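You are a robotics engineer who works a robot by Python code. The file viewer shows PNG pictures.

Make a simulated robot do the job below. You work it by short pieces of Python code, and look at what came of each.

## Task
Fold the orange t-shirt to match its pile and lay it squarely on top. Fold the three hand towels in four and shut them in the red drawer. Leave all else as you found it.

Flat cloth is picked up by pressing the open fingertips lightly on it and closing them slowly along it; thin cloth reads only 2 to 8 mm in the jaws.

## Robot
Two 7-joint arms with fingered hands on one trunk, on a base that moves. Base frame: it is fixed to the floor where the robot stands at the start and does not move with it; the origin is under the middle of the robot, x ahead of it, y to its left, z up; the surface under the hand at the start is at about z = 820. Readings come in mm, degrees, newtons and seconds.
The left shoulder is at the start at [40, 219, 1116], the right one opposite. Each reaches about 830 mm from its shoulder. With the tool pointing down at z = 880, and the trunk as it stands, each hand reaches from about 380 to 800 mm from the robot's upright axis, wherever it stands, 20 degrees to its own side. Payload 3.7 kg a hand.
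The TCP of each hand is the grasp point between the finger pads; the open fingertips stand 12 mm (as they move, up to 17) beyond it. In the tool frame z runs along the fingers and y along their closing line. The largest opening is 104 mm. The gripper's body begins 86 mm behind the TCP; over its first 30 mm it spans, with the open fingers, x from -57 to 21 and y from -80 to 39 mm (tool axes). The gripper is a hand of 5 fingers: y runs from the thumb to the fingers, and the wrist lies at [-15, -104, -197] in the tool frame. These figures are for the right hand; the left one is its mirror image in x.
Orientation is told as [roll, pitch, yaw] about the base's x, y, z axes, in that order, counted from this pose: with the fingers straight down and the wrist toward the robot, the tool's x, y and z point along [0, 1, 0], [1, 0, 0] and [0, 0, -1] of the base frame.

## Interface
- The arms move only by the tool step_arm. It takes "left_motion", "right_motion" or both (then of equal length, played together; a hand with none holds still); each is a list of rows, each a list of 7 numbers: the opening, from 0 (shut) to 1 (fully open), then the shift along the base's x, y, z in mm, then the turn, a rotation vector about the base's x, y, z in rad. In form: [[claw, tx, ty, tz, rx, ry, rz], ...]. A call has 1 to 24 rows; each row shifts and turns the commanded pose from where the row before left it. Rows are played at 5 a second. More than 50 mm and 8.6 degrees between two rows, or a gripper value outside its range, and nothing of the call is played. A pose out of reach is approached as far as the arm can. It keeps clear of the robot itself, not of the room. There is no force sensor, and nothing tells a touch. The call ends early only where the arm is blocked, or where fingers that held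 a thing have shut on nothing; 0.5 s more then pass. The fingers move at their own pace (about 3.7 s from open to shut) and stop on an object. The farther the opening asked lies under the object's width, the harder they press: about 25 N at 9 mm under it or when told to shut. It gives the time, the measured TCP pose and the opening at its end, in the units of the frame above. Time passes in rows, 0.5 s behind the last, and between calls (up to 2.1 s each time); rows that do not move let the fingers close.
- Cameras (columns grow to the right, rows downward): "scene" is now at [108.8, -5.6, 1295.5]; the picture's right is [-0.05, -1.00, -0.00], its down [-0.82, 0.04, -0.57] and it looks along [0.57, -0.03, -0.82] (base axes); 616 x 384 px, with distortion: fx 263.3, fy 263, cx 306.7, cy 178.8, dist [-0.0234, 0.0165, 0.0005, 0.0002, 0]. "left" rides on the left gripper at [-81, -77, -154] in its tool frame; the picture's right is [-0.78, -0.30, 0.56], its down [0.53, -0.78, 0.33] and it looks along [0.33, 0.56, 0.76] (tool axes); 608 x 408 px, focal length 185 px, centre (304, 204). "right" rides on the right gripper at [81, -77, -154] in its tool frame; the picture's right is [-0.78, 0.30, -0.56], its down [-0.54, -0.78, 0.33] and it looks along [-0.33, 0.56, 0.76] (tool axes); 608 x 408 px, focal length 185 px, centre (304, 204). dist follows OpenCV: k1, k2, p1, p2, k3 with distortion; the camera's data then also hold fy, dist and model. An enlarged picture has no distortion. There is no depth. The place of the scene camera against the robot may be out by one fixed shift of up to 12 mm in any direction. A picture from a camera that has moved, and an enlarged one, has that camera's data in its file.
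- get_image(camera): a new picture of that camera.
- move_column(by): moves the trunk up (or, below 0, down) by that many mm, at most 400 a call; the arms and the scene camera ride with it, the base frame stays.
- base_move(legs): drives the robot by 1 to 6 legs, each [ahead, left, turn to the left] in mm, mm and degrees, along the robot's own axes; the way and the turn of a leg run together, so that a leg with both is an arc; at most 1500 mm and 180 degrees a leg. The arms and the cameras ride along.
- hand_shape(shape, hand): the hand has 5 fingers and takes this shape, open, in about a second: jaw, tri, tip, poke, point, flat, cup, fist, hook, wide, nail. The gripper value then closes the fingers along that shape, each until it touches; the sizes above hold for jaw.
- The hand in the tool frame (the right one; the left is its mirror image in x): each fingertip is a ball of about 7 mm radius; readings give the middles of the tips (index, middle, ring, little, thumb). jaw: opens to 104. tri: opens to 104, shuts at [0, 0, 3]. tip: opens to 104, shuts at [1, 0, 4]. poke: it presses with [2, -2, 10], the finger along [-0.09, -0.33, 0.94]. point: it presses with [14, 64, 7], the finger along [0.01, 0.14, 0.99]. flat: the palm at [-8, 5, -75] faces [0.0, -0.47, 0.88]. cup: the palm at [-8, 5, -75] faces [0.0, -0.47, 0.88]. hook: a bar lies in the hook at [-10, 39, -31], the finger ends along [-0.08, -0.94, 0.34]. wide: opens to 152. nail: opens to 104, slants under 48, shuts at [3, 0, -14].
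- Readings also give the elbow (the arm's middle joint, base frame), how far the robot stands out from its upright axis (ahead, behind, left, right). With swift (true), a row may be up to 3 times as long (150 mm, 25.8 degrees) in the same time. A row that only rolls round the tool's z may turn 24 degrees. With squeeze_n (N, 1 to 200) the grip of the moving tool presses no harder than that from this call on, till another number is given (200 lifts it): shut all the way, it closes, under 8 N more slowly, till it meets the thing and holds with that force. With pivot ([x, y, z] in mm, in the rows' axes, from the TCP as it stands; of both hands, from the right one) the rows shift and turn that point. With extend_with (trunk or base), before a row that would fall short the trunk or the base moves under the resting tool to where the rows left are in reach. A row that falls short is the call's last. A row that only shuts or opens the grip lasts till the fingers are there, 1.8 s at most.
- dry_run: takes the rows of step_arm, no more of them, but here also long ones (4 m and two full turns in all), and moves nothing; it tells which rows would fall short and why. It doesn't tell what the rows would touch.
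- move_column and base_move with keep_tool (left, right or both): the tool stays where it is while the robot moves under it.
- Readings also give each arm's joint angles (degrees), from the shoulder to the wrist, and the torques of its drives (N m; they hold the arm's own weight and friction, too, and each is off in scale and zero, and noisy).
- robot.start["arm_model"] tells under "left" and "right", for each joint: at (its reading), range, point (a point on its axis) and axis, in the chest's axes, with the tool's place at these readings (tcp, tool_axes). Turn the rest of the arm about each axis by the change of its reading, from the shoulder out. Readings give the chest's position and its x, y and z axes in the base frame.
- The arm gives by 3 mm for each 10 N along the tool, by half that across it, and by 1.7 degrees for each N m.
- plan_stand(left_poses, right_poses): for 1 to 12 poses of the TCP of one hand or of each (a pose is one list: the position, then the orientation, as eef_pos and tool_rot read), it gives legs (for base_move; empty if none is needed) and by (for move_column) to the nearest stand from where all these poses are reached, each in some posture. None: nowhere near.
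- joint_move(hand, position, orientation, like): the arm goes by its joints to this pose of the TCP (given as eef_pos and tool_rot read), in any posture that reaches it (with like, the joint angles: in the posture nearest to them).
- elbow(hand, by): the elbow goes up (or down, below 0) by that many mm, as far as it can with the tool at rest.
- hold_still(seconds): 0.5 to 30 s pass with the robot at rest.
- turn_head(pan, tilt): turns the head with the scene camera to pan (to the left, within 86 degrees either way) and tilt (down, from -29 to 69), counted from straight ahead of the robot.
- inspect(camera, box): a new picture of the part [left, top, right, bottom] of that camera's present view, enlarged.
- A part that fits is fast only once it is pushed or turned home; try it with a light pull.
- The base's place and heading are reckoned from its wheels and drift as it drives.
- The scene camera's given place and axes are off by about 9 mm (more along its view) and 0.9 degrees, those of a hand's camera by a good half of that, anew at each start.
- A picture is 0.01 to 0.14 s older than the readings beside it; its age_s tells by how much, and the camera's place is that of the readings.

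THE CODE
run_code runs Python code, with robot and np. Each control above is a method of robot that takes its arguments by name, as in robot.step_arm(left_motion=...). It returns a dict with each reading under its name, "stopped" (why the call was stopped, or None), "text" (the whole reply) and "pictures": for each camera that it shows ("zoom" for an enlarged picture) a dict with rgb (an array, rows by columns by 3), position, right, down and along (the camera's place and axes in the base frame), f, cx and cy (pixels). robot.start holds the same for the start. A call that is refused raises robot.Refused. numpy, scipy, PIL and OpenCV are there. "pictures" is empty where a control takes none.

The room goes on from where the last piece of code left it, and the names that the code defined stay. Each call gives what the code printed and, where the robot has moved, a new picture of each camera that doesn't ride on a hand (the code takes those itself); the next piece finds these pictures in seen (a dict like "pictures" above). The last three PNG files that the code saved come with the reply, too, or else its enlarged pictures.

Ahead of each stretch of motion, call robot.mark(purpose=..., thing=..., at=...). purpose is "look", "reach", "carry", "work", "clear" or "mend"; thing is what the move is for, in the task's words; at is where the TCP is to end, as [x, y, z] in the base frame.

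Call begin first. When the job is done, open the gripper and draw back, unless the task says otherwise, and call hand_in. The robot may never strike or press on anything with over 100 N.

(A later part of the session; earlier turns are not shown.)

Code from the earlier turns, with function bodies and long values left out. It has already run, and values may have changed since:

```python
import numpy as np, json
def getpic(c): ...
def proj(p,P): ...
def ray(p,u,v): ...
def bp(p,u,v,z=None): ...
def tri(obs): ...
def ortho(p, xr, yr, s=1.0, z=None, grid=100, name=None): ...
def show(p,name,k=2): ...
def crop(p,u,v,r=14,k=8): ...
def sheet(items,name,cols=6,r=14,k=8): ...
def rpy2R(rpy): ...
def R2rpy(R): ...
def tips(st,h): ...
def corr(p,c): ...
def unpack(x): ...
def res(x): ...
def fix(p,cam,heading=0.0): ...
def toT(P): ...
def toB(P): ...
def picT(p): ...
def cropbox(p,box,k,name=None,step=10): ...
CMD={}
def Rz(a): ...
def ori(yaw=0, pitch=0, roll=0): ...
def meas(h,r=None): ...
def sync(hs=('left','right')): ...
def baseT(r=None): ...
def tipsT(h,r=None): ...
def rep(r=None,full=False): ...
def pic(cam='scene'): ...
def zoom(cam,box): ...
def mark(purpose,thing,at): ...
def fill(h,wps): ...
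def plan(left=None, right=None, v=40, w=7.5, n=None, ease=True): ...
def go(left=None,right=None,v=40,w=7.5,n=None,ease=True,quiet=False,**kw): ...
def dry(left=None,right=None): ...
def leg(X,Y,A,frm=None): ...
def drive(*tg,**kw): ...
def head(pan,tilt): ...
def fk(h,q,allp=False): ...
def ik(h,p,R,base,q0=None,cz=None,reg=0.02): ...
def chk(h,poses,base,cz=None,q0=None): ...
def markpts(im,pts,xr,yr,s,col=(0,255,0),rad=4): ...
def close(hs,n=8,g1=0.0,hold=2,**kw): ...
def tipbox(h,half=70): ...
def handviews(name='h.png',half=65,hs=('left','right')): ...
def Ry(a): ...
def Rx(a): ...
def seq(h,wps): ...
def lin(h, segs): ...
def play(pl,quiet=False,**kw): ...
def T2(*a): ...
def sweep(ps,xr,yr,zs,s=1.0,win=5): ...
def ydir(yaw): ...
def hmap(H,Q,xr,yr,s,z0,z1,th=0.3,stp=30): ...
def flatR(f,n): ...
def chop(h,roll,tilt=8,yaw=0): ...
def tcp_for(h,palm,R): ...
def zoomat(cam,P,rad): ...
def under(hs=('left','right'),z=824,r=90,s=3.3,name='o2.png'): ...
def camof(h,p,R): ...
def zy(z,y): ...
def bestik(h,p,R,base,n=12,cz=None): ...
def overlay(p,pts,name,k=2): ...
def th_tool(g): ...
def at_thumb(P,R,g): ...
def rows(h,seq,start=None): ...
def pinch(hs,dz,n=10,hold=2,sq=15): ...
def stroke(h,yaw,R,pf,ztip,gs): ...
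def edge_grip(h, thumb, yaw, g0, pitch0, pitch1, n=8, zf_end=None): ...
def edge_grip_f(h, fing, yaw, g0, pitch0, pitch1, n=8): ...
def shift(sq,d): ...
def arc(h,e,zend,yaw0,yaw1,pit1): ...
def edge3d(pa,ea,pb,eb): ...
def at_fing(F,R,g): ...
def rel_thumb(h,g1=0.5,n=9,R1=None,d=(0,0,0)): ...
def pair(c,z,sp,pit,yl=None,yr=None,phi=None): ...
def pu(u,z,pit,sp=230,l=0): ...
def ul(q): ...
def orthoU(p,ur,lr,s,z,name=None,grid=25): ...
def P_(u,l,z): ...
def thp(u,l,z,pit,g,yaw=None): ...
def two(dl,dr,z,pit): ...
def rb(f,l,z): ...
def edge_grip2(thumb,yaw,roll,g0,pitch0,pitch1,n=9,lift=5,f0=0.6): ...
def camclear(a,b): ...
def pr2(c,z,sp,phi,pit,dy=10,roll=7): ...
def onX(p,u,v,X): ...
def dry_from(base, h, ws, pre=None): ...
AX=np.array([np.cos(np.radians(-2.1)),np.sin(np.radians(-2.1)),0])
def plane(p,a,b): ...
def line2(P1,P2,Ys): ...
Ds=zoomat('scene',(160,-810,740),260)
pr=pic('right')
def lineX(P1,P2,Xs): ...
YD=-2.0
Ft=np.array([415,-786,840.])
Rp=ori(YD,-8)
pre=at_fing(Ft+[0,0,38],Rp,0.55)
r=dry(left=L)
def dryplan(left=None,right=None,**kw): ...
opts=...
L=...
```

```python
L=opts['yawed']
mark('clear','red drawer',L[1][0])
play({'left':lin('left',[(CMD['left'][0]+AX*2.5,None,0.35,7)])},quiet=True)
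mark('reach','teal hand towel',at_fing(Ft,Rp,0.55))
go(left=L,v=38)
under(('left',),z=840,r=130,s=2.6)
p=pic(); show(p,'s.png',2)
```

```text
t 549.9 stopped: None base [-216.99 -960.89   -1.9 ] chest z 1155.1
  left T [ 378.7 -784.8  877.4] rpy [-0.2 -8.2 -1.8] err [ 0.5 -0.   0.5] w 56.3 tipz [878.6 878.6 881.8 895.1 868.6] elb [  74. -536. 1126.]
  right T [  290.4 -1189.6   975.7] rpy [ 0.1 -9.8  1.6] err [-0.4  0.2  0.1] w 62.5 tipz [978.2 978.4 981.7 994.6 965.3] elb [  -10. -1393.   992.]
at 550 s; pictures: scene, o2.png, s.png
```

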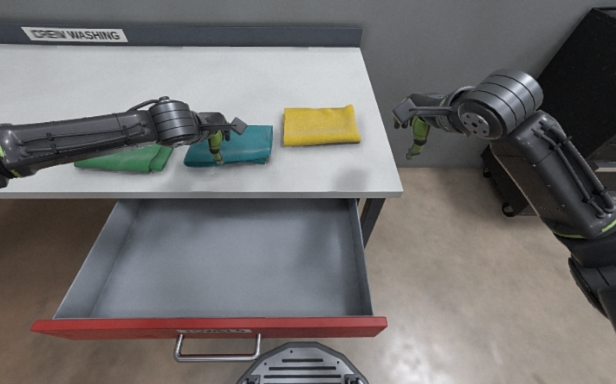

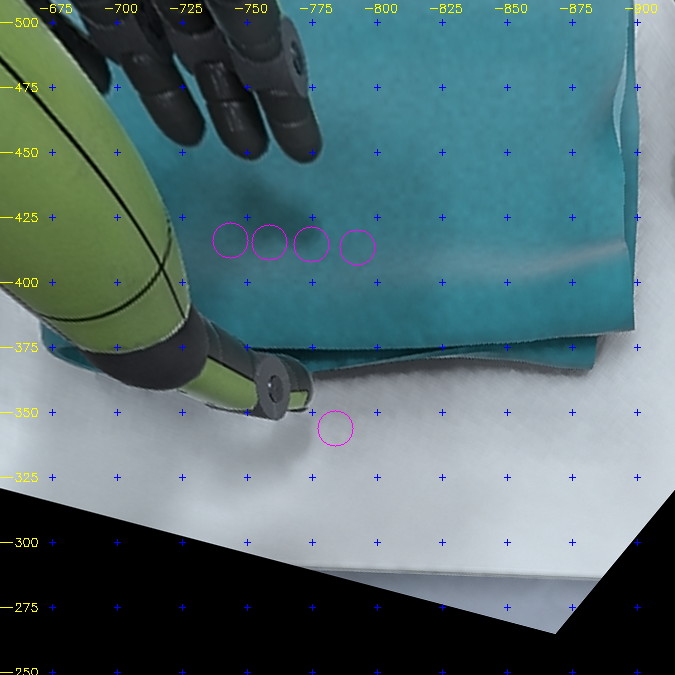

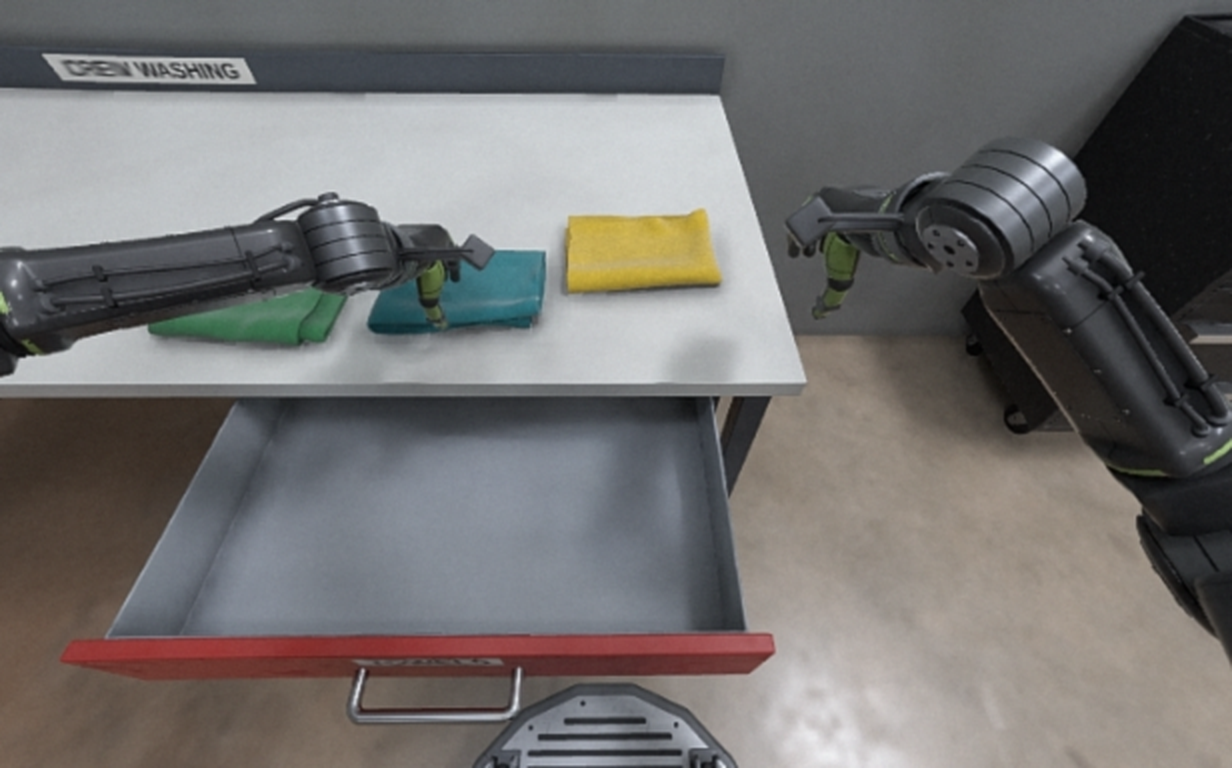

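```python
Ft=np.array([421,-790,840.5]); Rp=ori(YD,-5)
mark('reach','teal hand towel',at_fing(Ft,Rp,0.55))
play({'left':lin('left',[(at_fing(Ft+[0,0,10],Rp,0.55),Rp,0.55,2),(at_fing(Ft,Rp,0.55),Rp,0.55,2)])})
e=meas('left')[0]-CMD['left'][0]
if e[2]>1.2:
    F2=np.array([297,-786,840.5])
    mark('carry','teal hand towel',at_fing(F2,Rp,0.55))
    go(left=[(at_fing(F2,Rp,0.55),Rp,0.55)],v=22)
Hl=zoom('left',tipbox('left',110)); show(Hl,'a.png',2)
Zs=zoomat('scene',(310,-790,830),160); show(Zs,'s.png',2)
```

```text
t 550.9 stopped: None base [-216.99 -960.89   -1.9 ] chest z 1155.1
  left T [ 384.7 -789.1  842. ] rpy [-0.2 -5.2 -1.8] err [ 0.4 -0.3  0.7] w 56.3 tipz [841.3 841.3 844.5 857.8 835. ] elb [  83. -551. 1111.]
  right T [  290.5 -1189.6   975.7] rpy [ 0.1 -9.8  1.6] err [-0.3  0.2  0.1] w 62.5 tipz [978.2 978.4 981.7 994.6 965.3] elb [  -10. -1393.   992.]
at 551 s; pictures: scene, a.png, s.png
```

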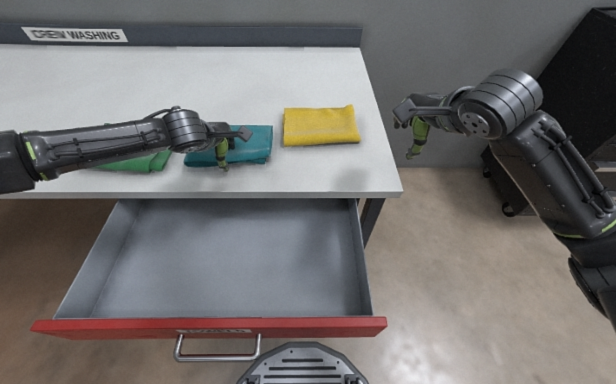

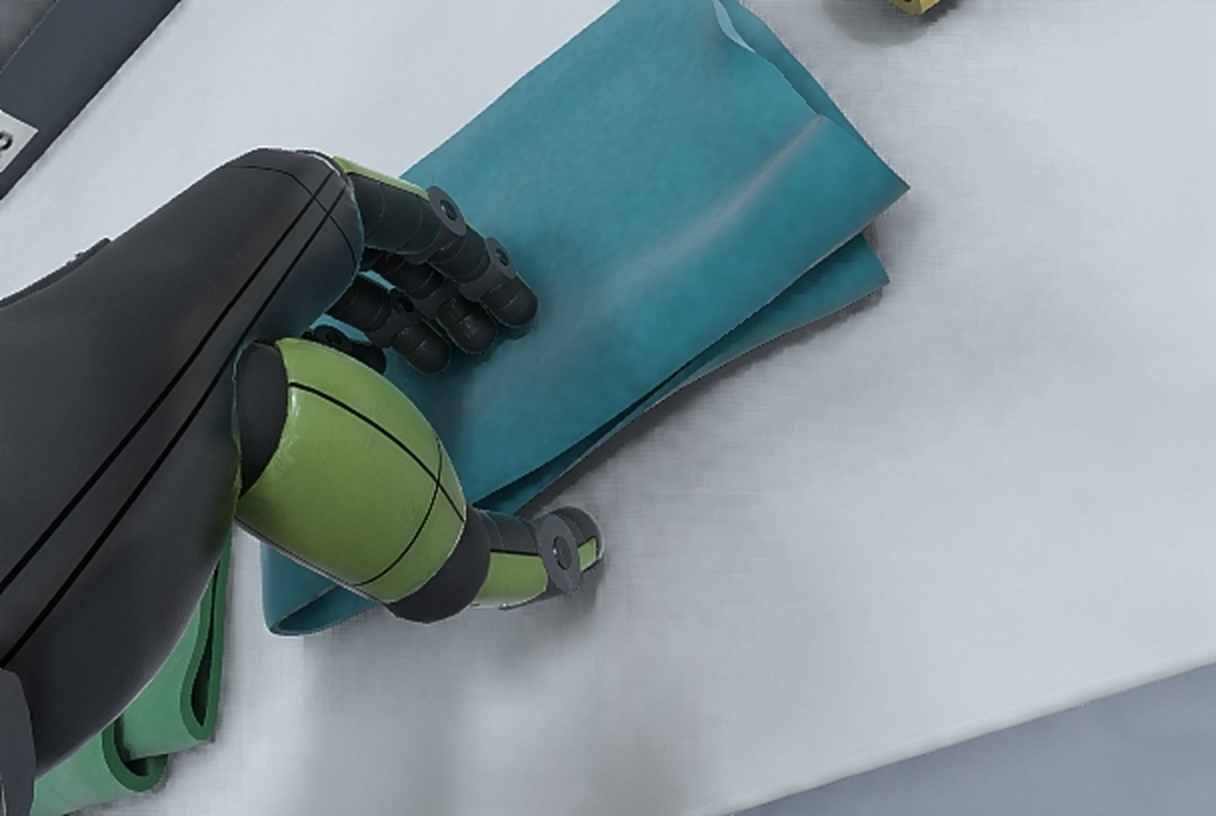

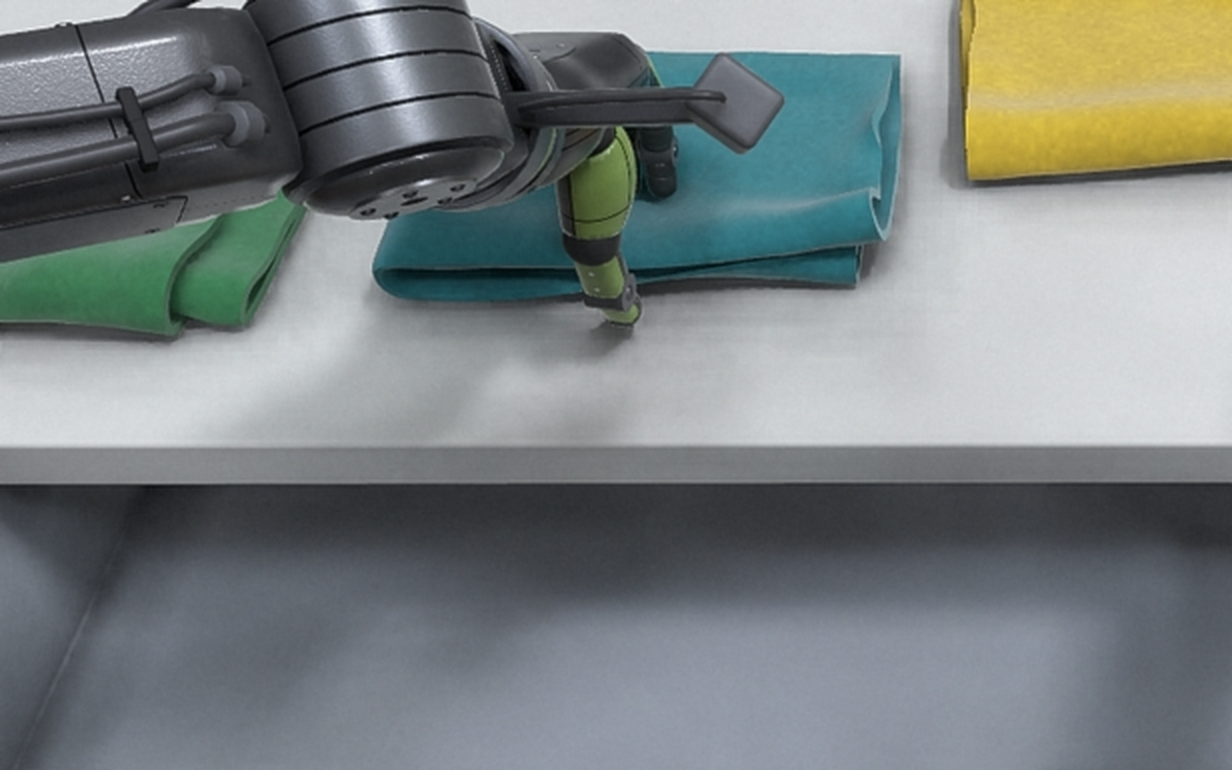

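```python
Rp=ori(YD,-4); Ft=np.array([421,-790,838.]); F2=np.array([297,-786,838.])
mark('carry','teal hand towel',at_fing(F2,Rp,0.55))
play({'left':[(at_fing(Ft,Rp,0.55),Rp,0.55)]+lin('left',[(at_fing(Ft,Rp,0.55),Rp,0.55,1),(at_fing(Ft-AX*10,Rp,0.55),Rp,0.55,1),(at_fing(F2+AX*10,Rp,0.55),Rp,0.55,5),(at_fing(F2,Rp,0.55),Rp,0.55,1)])[1:]})
Hl=zoom('left',tipbox('left',110)); show(Hl,'a.png',2)
Zs=zoomat('scene',(310,-790,830),160); show(Zs,'s.png',2)
print(tipsT('left').round(0))
```

```text
t 553.1 stopped: None base [-216.99 -960.89   -1.9 ] chest z 1154.1
  left T [ 261.2 -785.4  842. ] rpy [-0.1 -4.4 -1.9] err [ 1.  -0.7  2.6] w 56.5 tipz [840.8 840.3 844.  857.3 835.5] elb [  38. -503. 1111.]
  right T [  290.6 -1189.7   975.6] rpy [ 0.1 -9.8  1.6] err [-0.2  0.2  0. ] w 62.5 tipz [978.1 978.3 981.6 994.5 965.2] elb [  -10. -1393.   992.]
[[ 296. -793.  841.]
 [ 297. -775.  840.]
 [ 298. -759.  844.]
 [ 300. -744.  857.]
 [ 226. -784.  835.]]
at 553 s; pictures: scene, a.png, s.png
```

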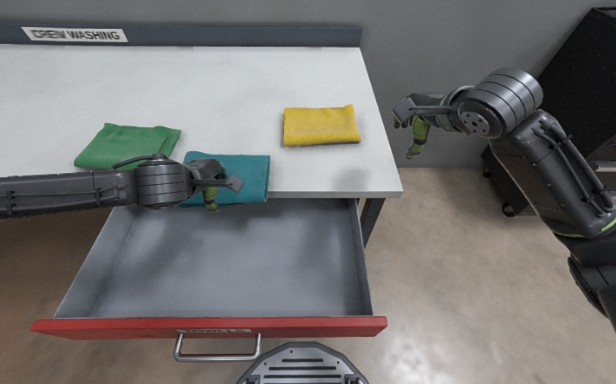

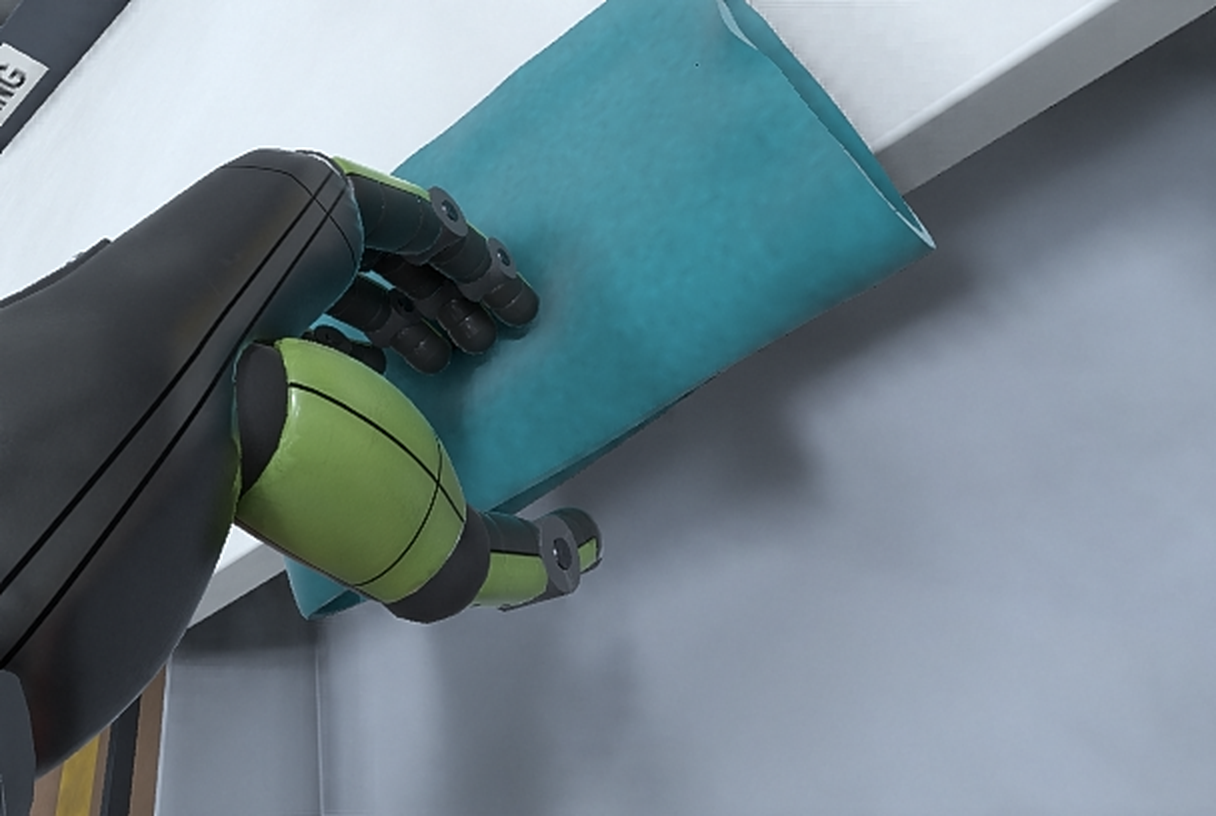

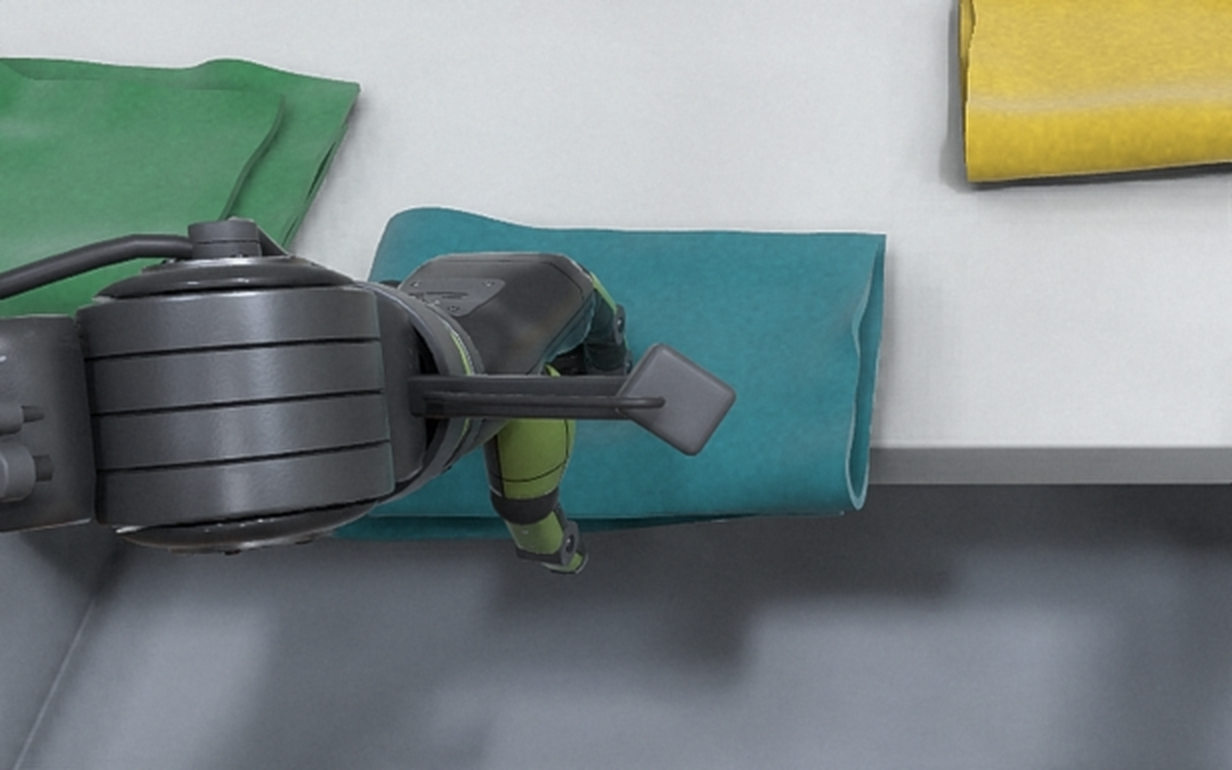

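```python
def swing_close(F,yaw,p0,p1,g0,g1,n1=6,n2=9,gmin=0.14):
    out=[]
    for f_ in np.linspace(0,1,n1+1)[1:]:
        R=ori(yaw,p0+(p1-p0)*f_); g=g0+(g1-g0)*f_; out.append((at_fing(F,R,g),R,g))
    R=ori(yaw,p1)
    for f_ in np.linspace(0,1,n2+1)[1:]:
        g=g1*(1-f_); out.append((at_fing(F+[0,0,4*f_],R,max(g,gmin)),R,g))
    return out+[out[-1]]*2
sq_=swing_close(F2+[0,0,1],YD,-4,-46,0.55,0.6,n2=11)
r=dry(left=sq_[1::2])
if r['text'].startswith('every row'):
    mark('reach','teal hand towel',sq_[-1][0])
    play({'left':sq_},squeeze_n=20)
    Hl=zoom('left',tipbox('left',110)); show(Hl,'a.png',2)
    Hr=zoomat('right',(290,-800,830),130); show(Hr,'b.png',2)
    Zs=zoomat('scene',(310,-790,830),160); show(Zs,'s.png',2)
    print(tipsT('left').round(0))
```

```text
every row is in reach
left fingertips at the last pose, as now bent (base frame): [[526.0, -669.0, 858.0], [522.0, -653.0, 858.0], [516.0, -637.0, 861.0], [504.0, -624.0, 871.0], [476.0, -676.0, 807.0]]
t 557.8 stopped: None base [-216.99 -960.89   -1.9 ] chest z 1153.6
  left T [ 283.6 -786.4  836.7] rpy [  0.2 -46.3  -2.3] err [ 0.1 -0.9  1.9] w 7.8 tipz [842.7 842.7 841.5 850.3 827.9] elb [  14. -509. 1036.]
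  right T [  290.8 -1189.9   975.6] rpy [ 0.1 -9.8  1.6] err [ 0.1 -0.1  0. ] w 62.5 tipz [978.1 978.3 981.6 994.5 965.2] elb [   -9. -1393.   992.]
[[ 296. -792.  843.]
 [ 295. -776.  843.]
 [ 291. -759.  842.]
 [ 281. -744.  850.]
 [ 278. -786.  828.]]
at 558 s; pictures: scene, a.png, b.png, s.png
```

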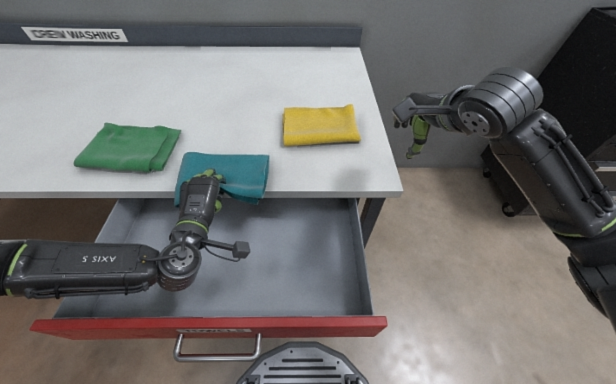

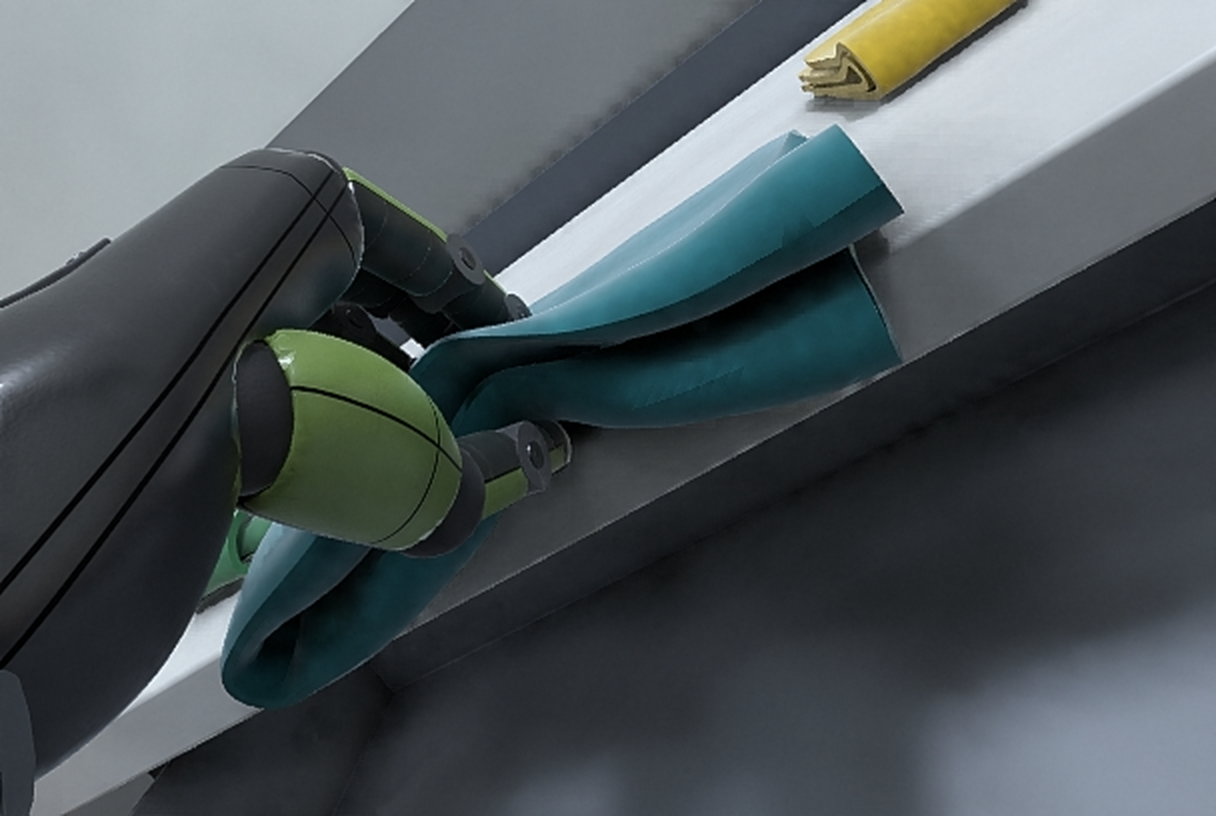

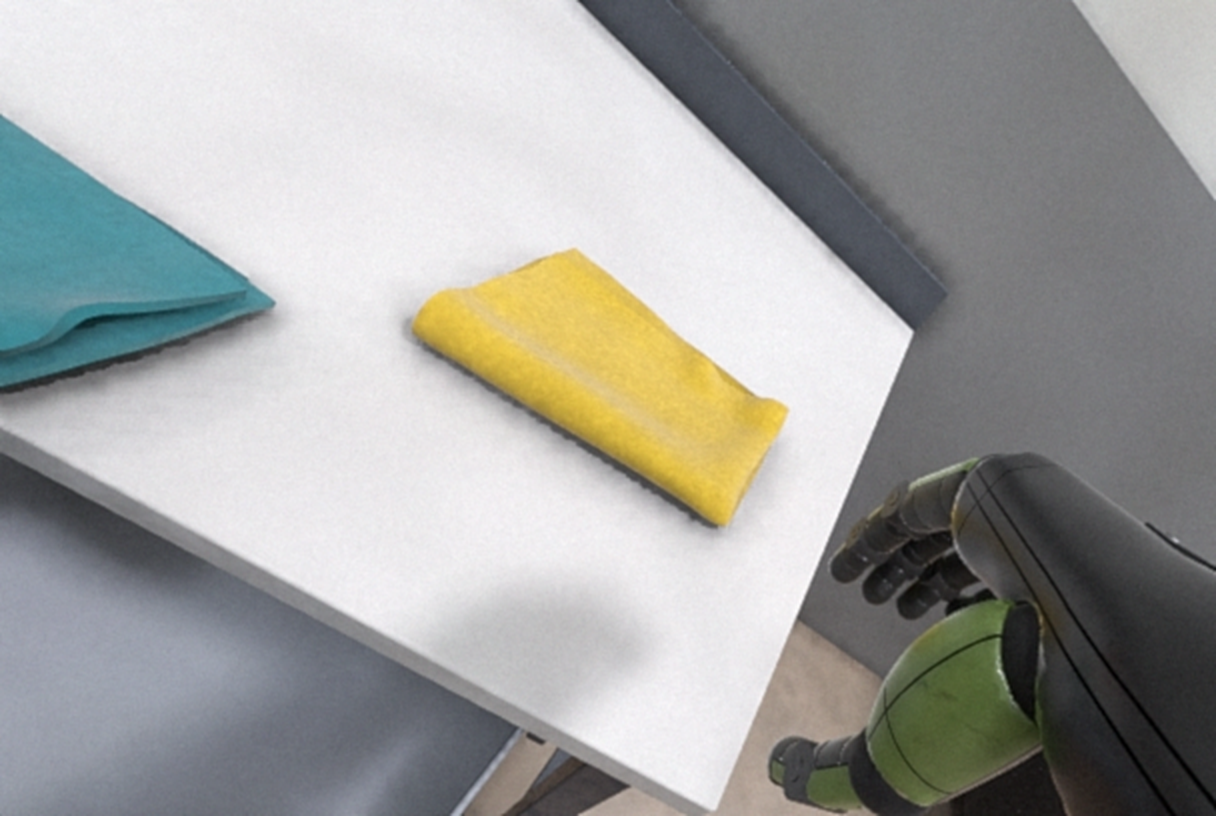

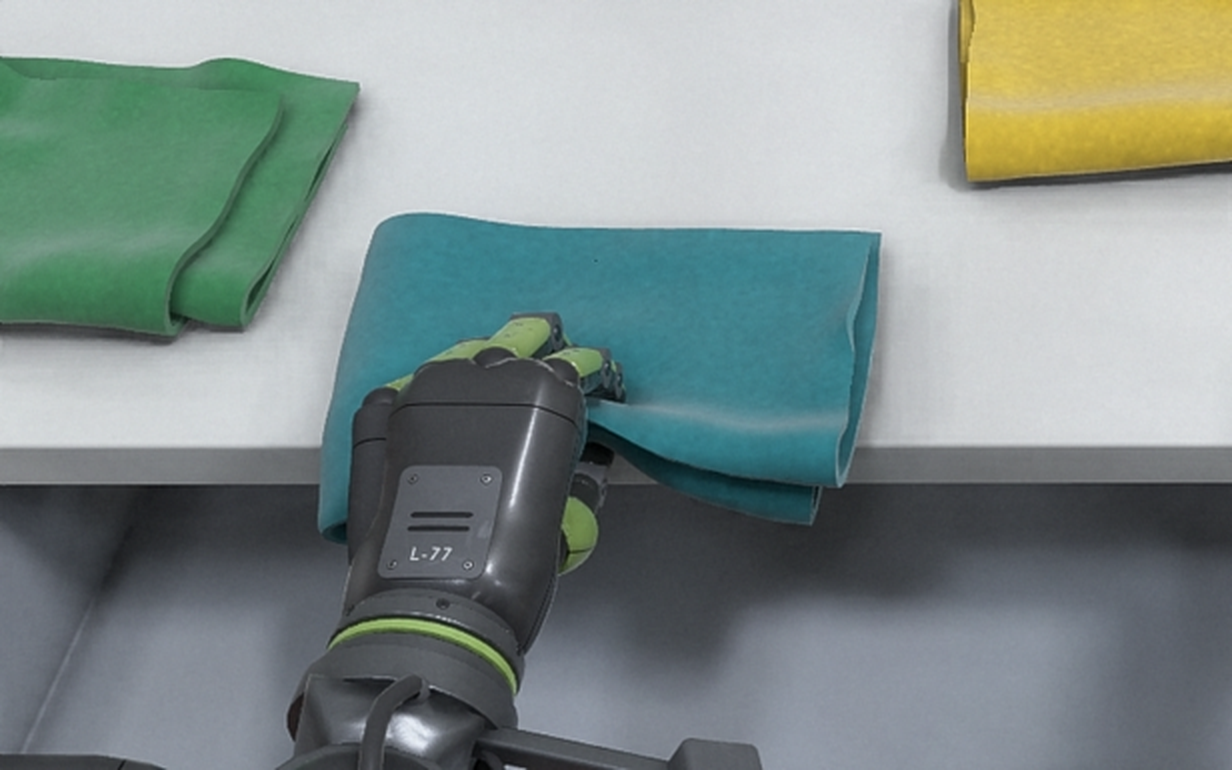

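```python
L=[((278,-786,875),ori(YD,-45),0),((250,-790,950),ori(YD-14,-40),0),((195,-815,968),ori(YD-55,-34),0),((152,-850,945),ori(YD-90,-32),0)]
if dryplan(left=L+[((150,-850,820),ori(YD-90,-25),0),((152,-765,725),ori(YD-90,-20),0)],v=30):
    mark('carry','teal hand towel',(152,-765,725))
    go(left=L,v=28,w=6)
    Hl=zoom('left',tipbox('left',170)); show(Hl,'a.png',2)
    Zs=zoomat('scene',(160,-850,850),220); show(Zs,'s.png',2)
```

```text
24 rows: every row is in reach
t 562.1 stopped: None base [-216.99 -960.89   -1.9 ] chest z 1152.8
  left T [ 151.2 -850.2  945.7] rpy [ -0.2 -32.1 -91.8] err [-0.8 -0.2  0.7] w 3.2 tipz [947.5 947.6 946.6 958.9 937.3] elb [ -12. -465. 1184.]
  right T [  290.6 -1189.4   975.9] rpy [ 0.1 -9.8  1.6] err [-0.1  0.4  0.3] w 62.5 tipz [978.4 978.6 981.9 994.8 965.5] elb [   -9. -1393.   991.]
at 563 s; pictures: scene, a.png, s.png
```

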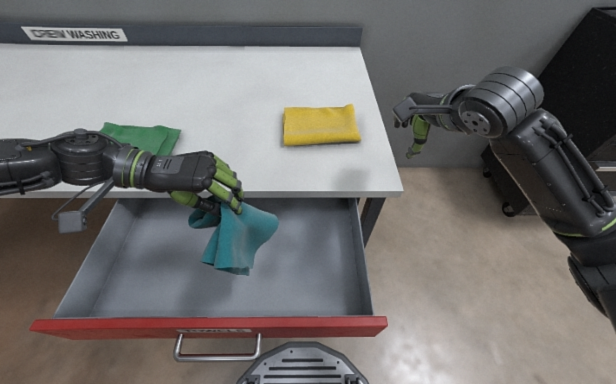

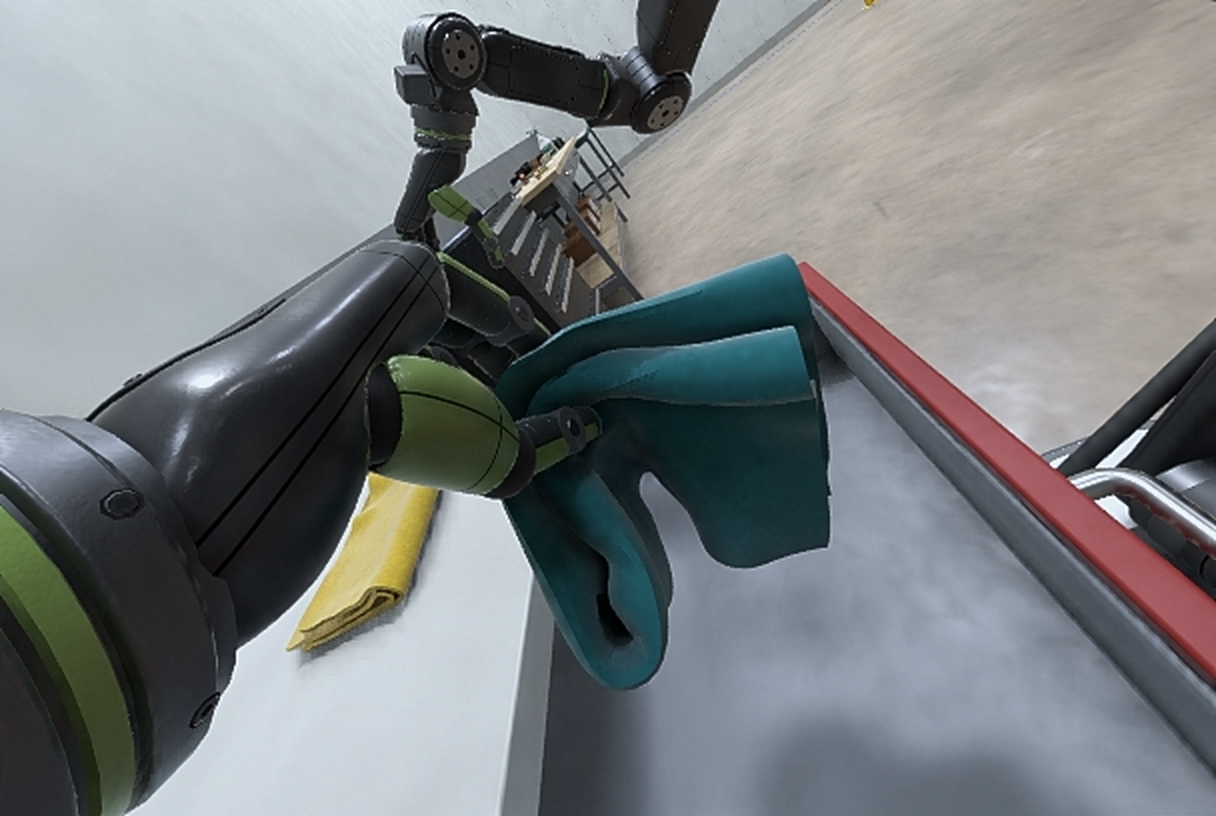

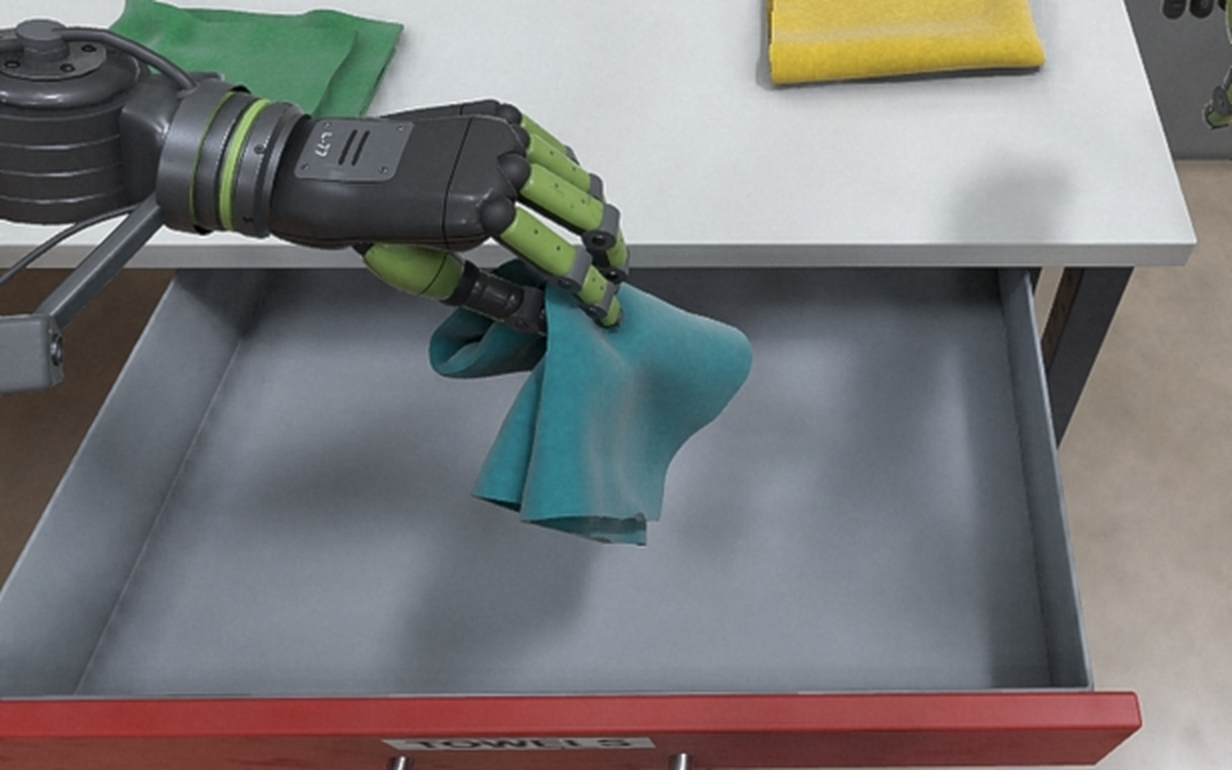

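```python
for nm,a,b in (('near wing far corner',(660,520),(829,547)),('near wing lower roll end',(473,494),(812,395)),('near wing upper roll end',(522,518),(795,255)),('far wing roll end',(432,362),(628,688))):
    print(nm,T2((Zs,*a),(Hl,*b)))
print(meas('left')[0])
Z2=zoomat('scene',(160,-850,860),110); show(Z2,'s.png',2)
H2=zoomat('left',(160,-860,860),110); show(H2,'a.png',2)
```

```text
near wing far corner (array([ 104., -867.,  777.]), array([4.7, 4.7]))
near wing lower roll end (array([  65., -811.,  929.]), array([0.9, 0.9]))
near wing upper roll end (array([  44., -843.,  954.]), array([1.1, 1.1]))
far wing roll end (array([ 149., -766.,  908.]), array([3.8, 3.8]))
[ 151.22 -850.19  945.7 ]
at 563 s; pictures: s.png, a.png
```

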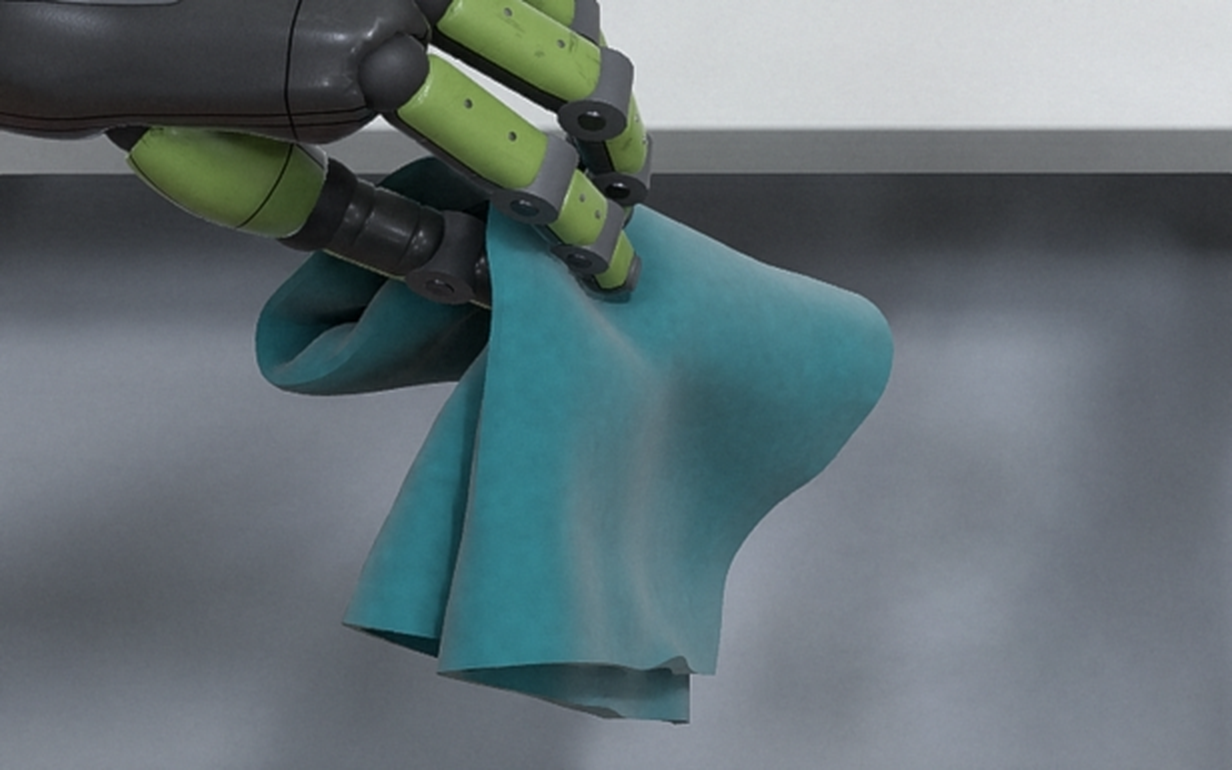

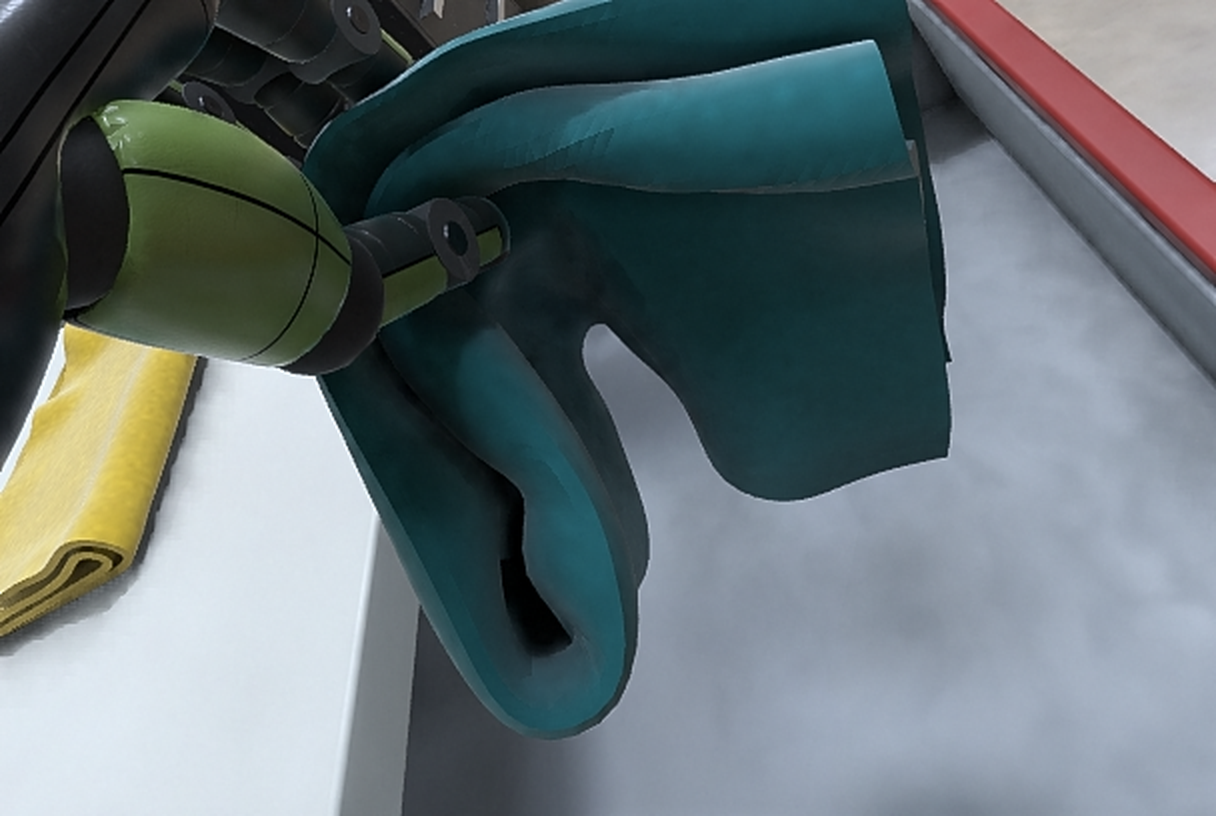

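```python
L=[((182,-915,905),ori(YD-95,-34),0),((192,-935,858),ori(YD-100,-36),0),((165,-895,815),ori(YD-100,-36),0),((148,-845,775),ori(YD-95,-35),0)]
if dryplan(left=L+[((150,-778,720),ori(YD-90,-30),0)],v=22):
    go(left=L,v=20,w=6)
    H2=zoomat('left',(150,-870,730),150); show(H2,'a.png',2)
    Z2=zoomat('scene',(150,-850,740),160); show(Z2,'s.png',2)
```

```text
18 rows: every row is in reach
t 566.9 stopped: None base [-216.99 -960.89   -1.9 ] chest z 1154.7
  left T [ 147.6 -845.7  776. ] rpy [ -0.4 -35.  -97.1] err [-0.4 -0.7  1. ] w 2.0 tipz [778.9 777.3 776.3 788.  767.6] elb [  27. -502. 1075.]
  right T [  290.8 -1189.4   975.7] rpy [ 0.1 -9.8  1.6] err [0.1 0.4 0.1] w 62.5 tipz [978.2 978.4 981.7 994.6 965.3] elb [  -10. -1393.   992.]
at 567 s; pictures: scene, a.png, s.png
```

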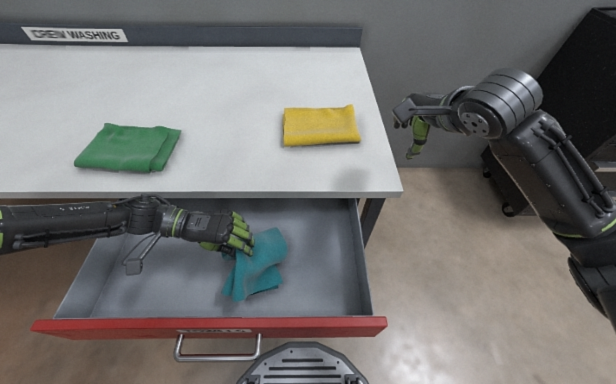

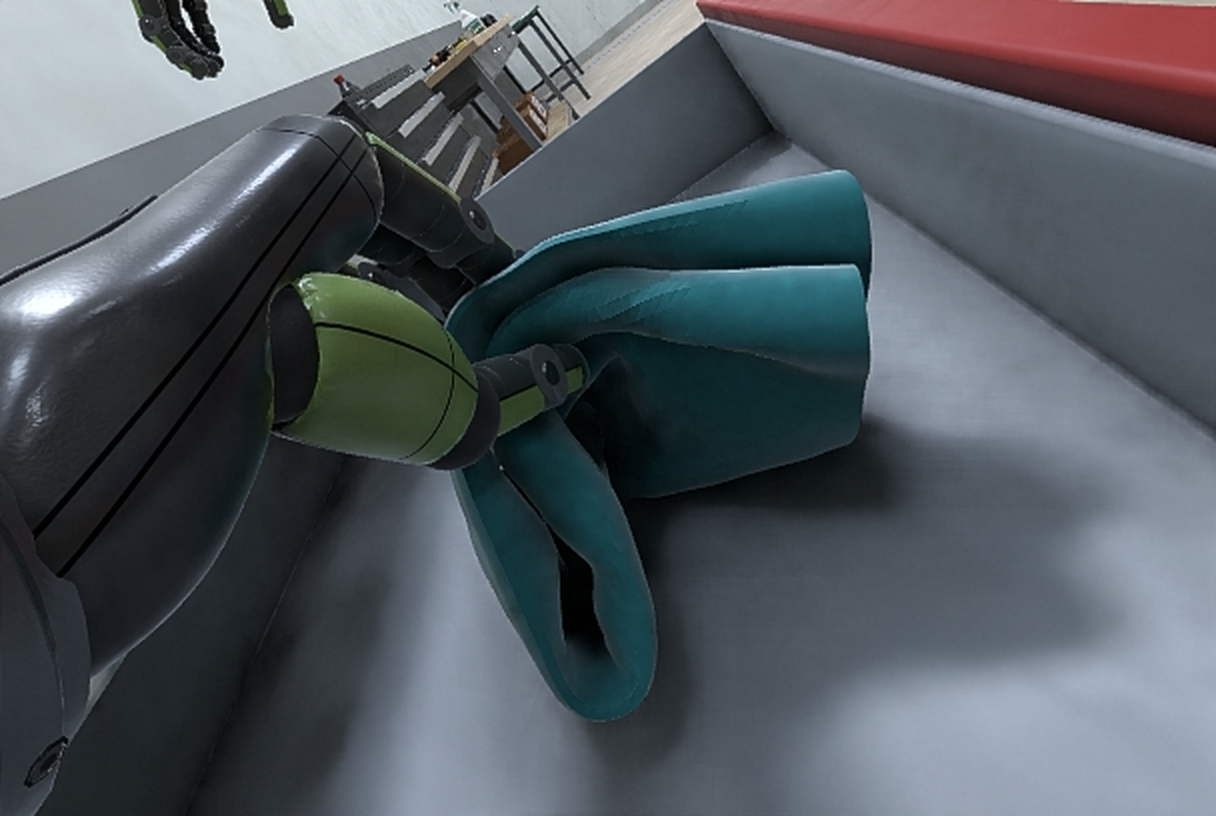

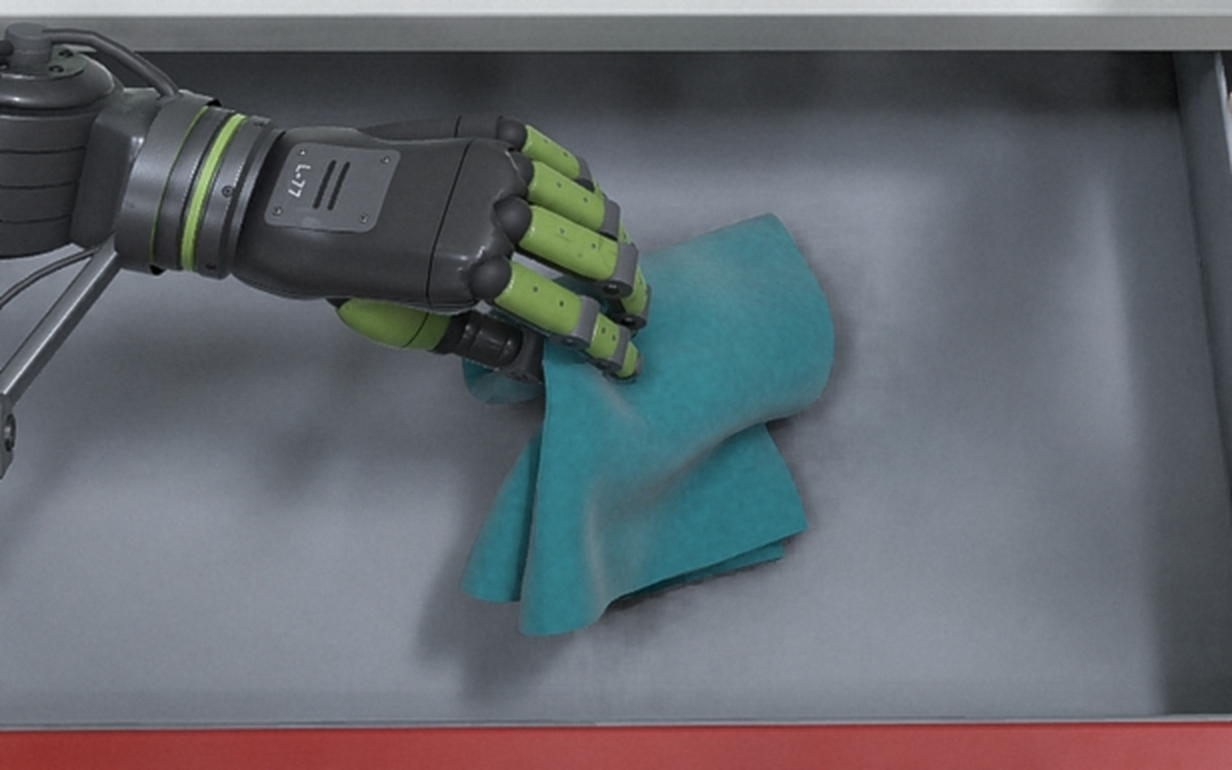

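```python
print('loop end',T2((Z2,475,395),(H2,605,718)))
print('near lower roll end',T2((Z2,465,598),(H2,866,365)),'upper',T2((Z2,525,632),(H2,848,172)))
for uv in ((772,214),(832,350),(806,530),(783,558)): print(uv,[bp(Z2,uv[0]/2,uv[1]/2,z).round(0) for z in (695,725)])
print('floor corner',bp(H2,778/2,130/2,688).round(0),bp(H2,1215/2,432/2,688).round(0))
Z3=zoomat('scene',(160,-830,740),80); show(Z3,'s.png',2)
H3=zoomat('left',(160,-830,725),70); show(H3,'a.png',2)
pr=pic('right'); show(pr,'b.png',2)
```

```text
loop end (array([ 166., -781.,  716.]), array([6.9, 6.9]))
near lower roll end (array([  70., -802.,  747.]), array([3.9, 3.9])) upper (array([  46., -833.,  775.]), array([1.2, 1.2]))
(772, 214) [array([ 256., -907.,  695.]), array([ 239., -909.,  725.])]
(832, 350) [array([ 184., -936.,  695.]), array([ 170., -938.,  725.])]
(806, 530) [array([ 104., -926.,  695.]), array([  94., -928.,  725.])]
(783, 558) [array([  92., -917.,  695.]), array([  83., -919.,  725.])]
floor corner [    7. -1096.   688.] [  20. -795.  688.]
at 567 s; pictures: s.png, a.png, b.png
```

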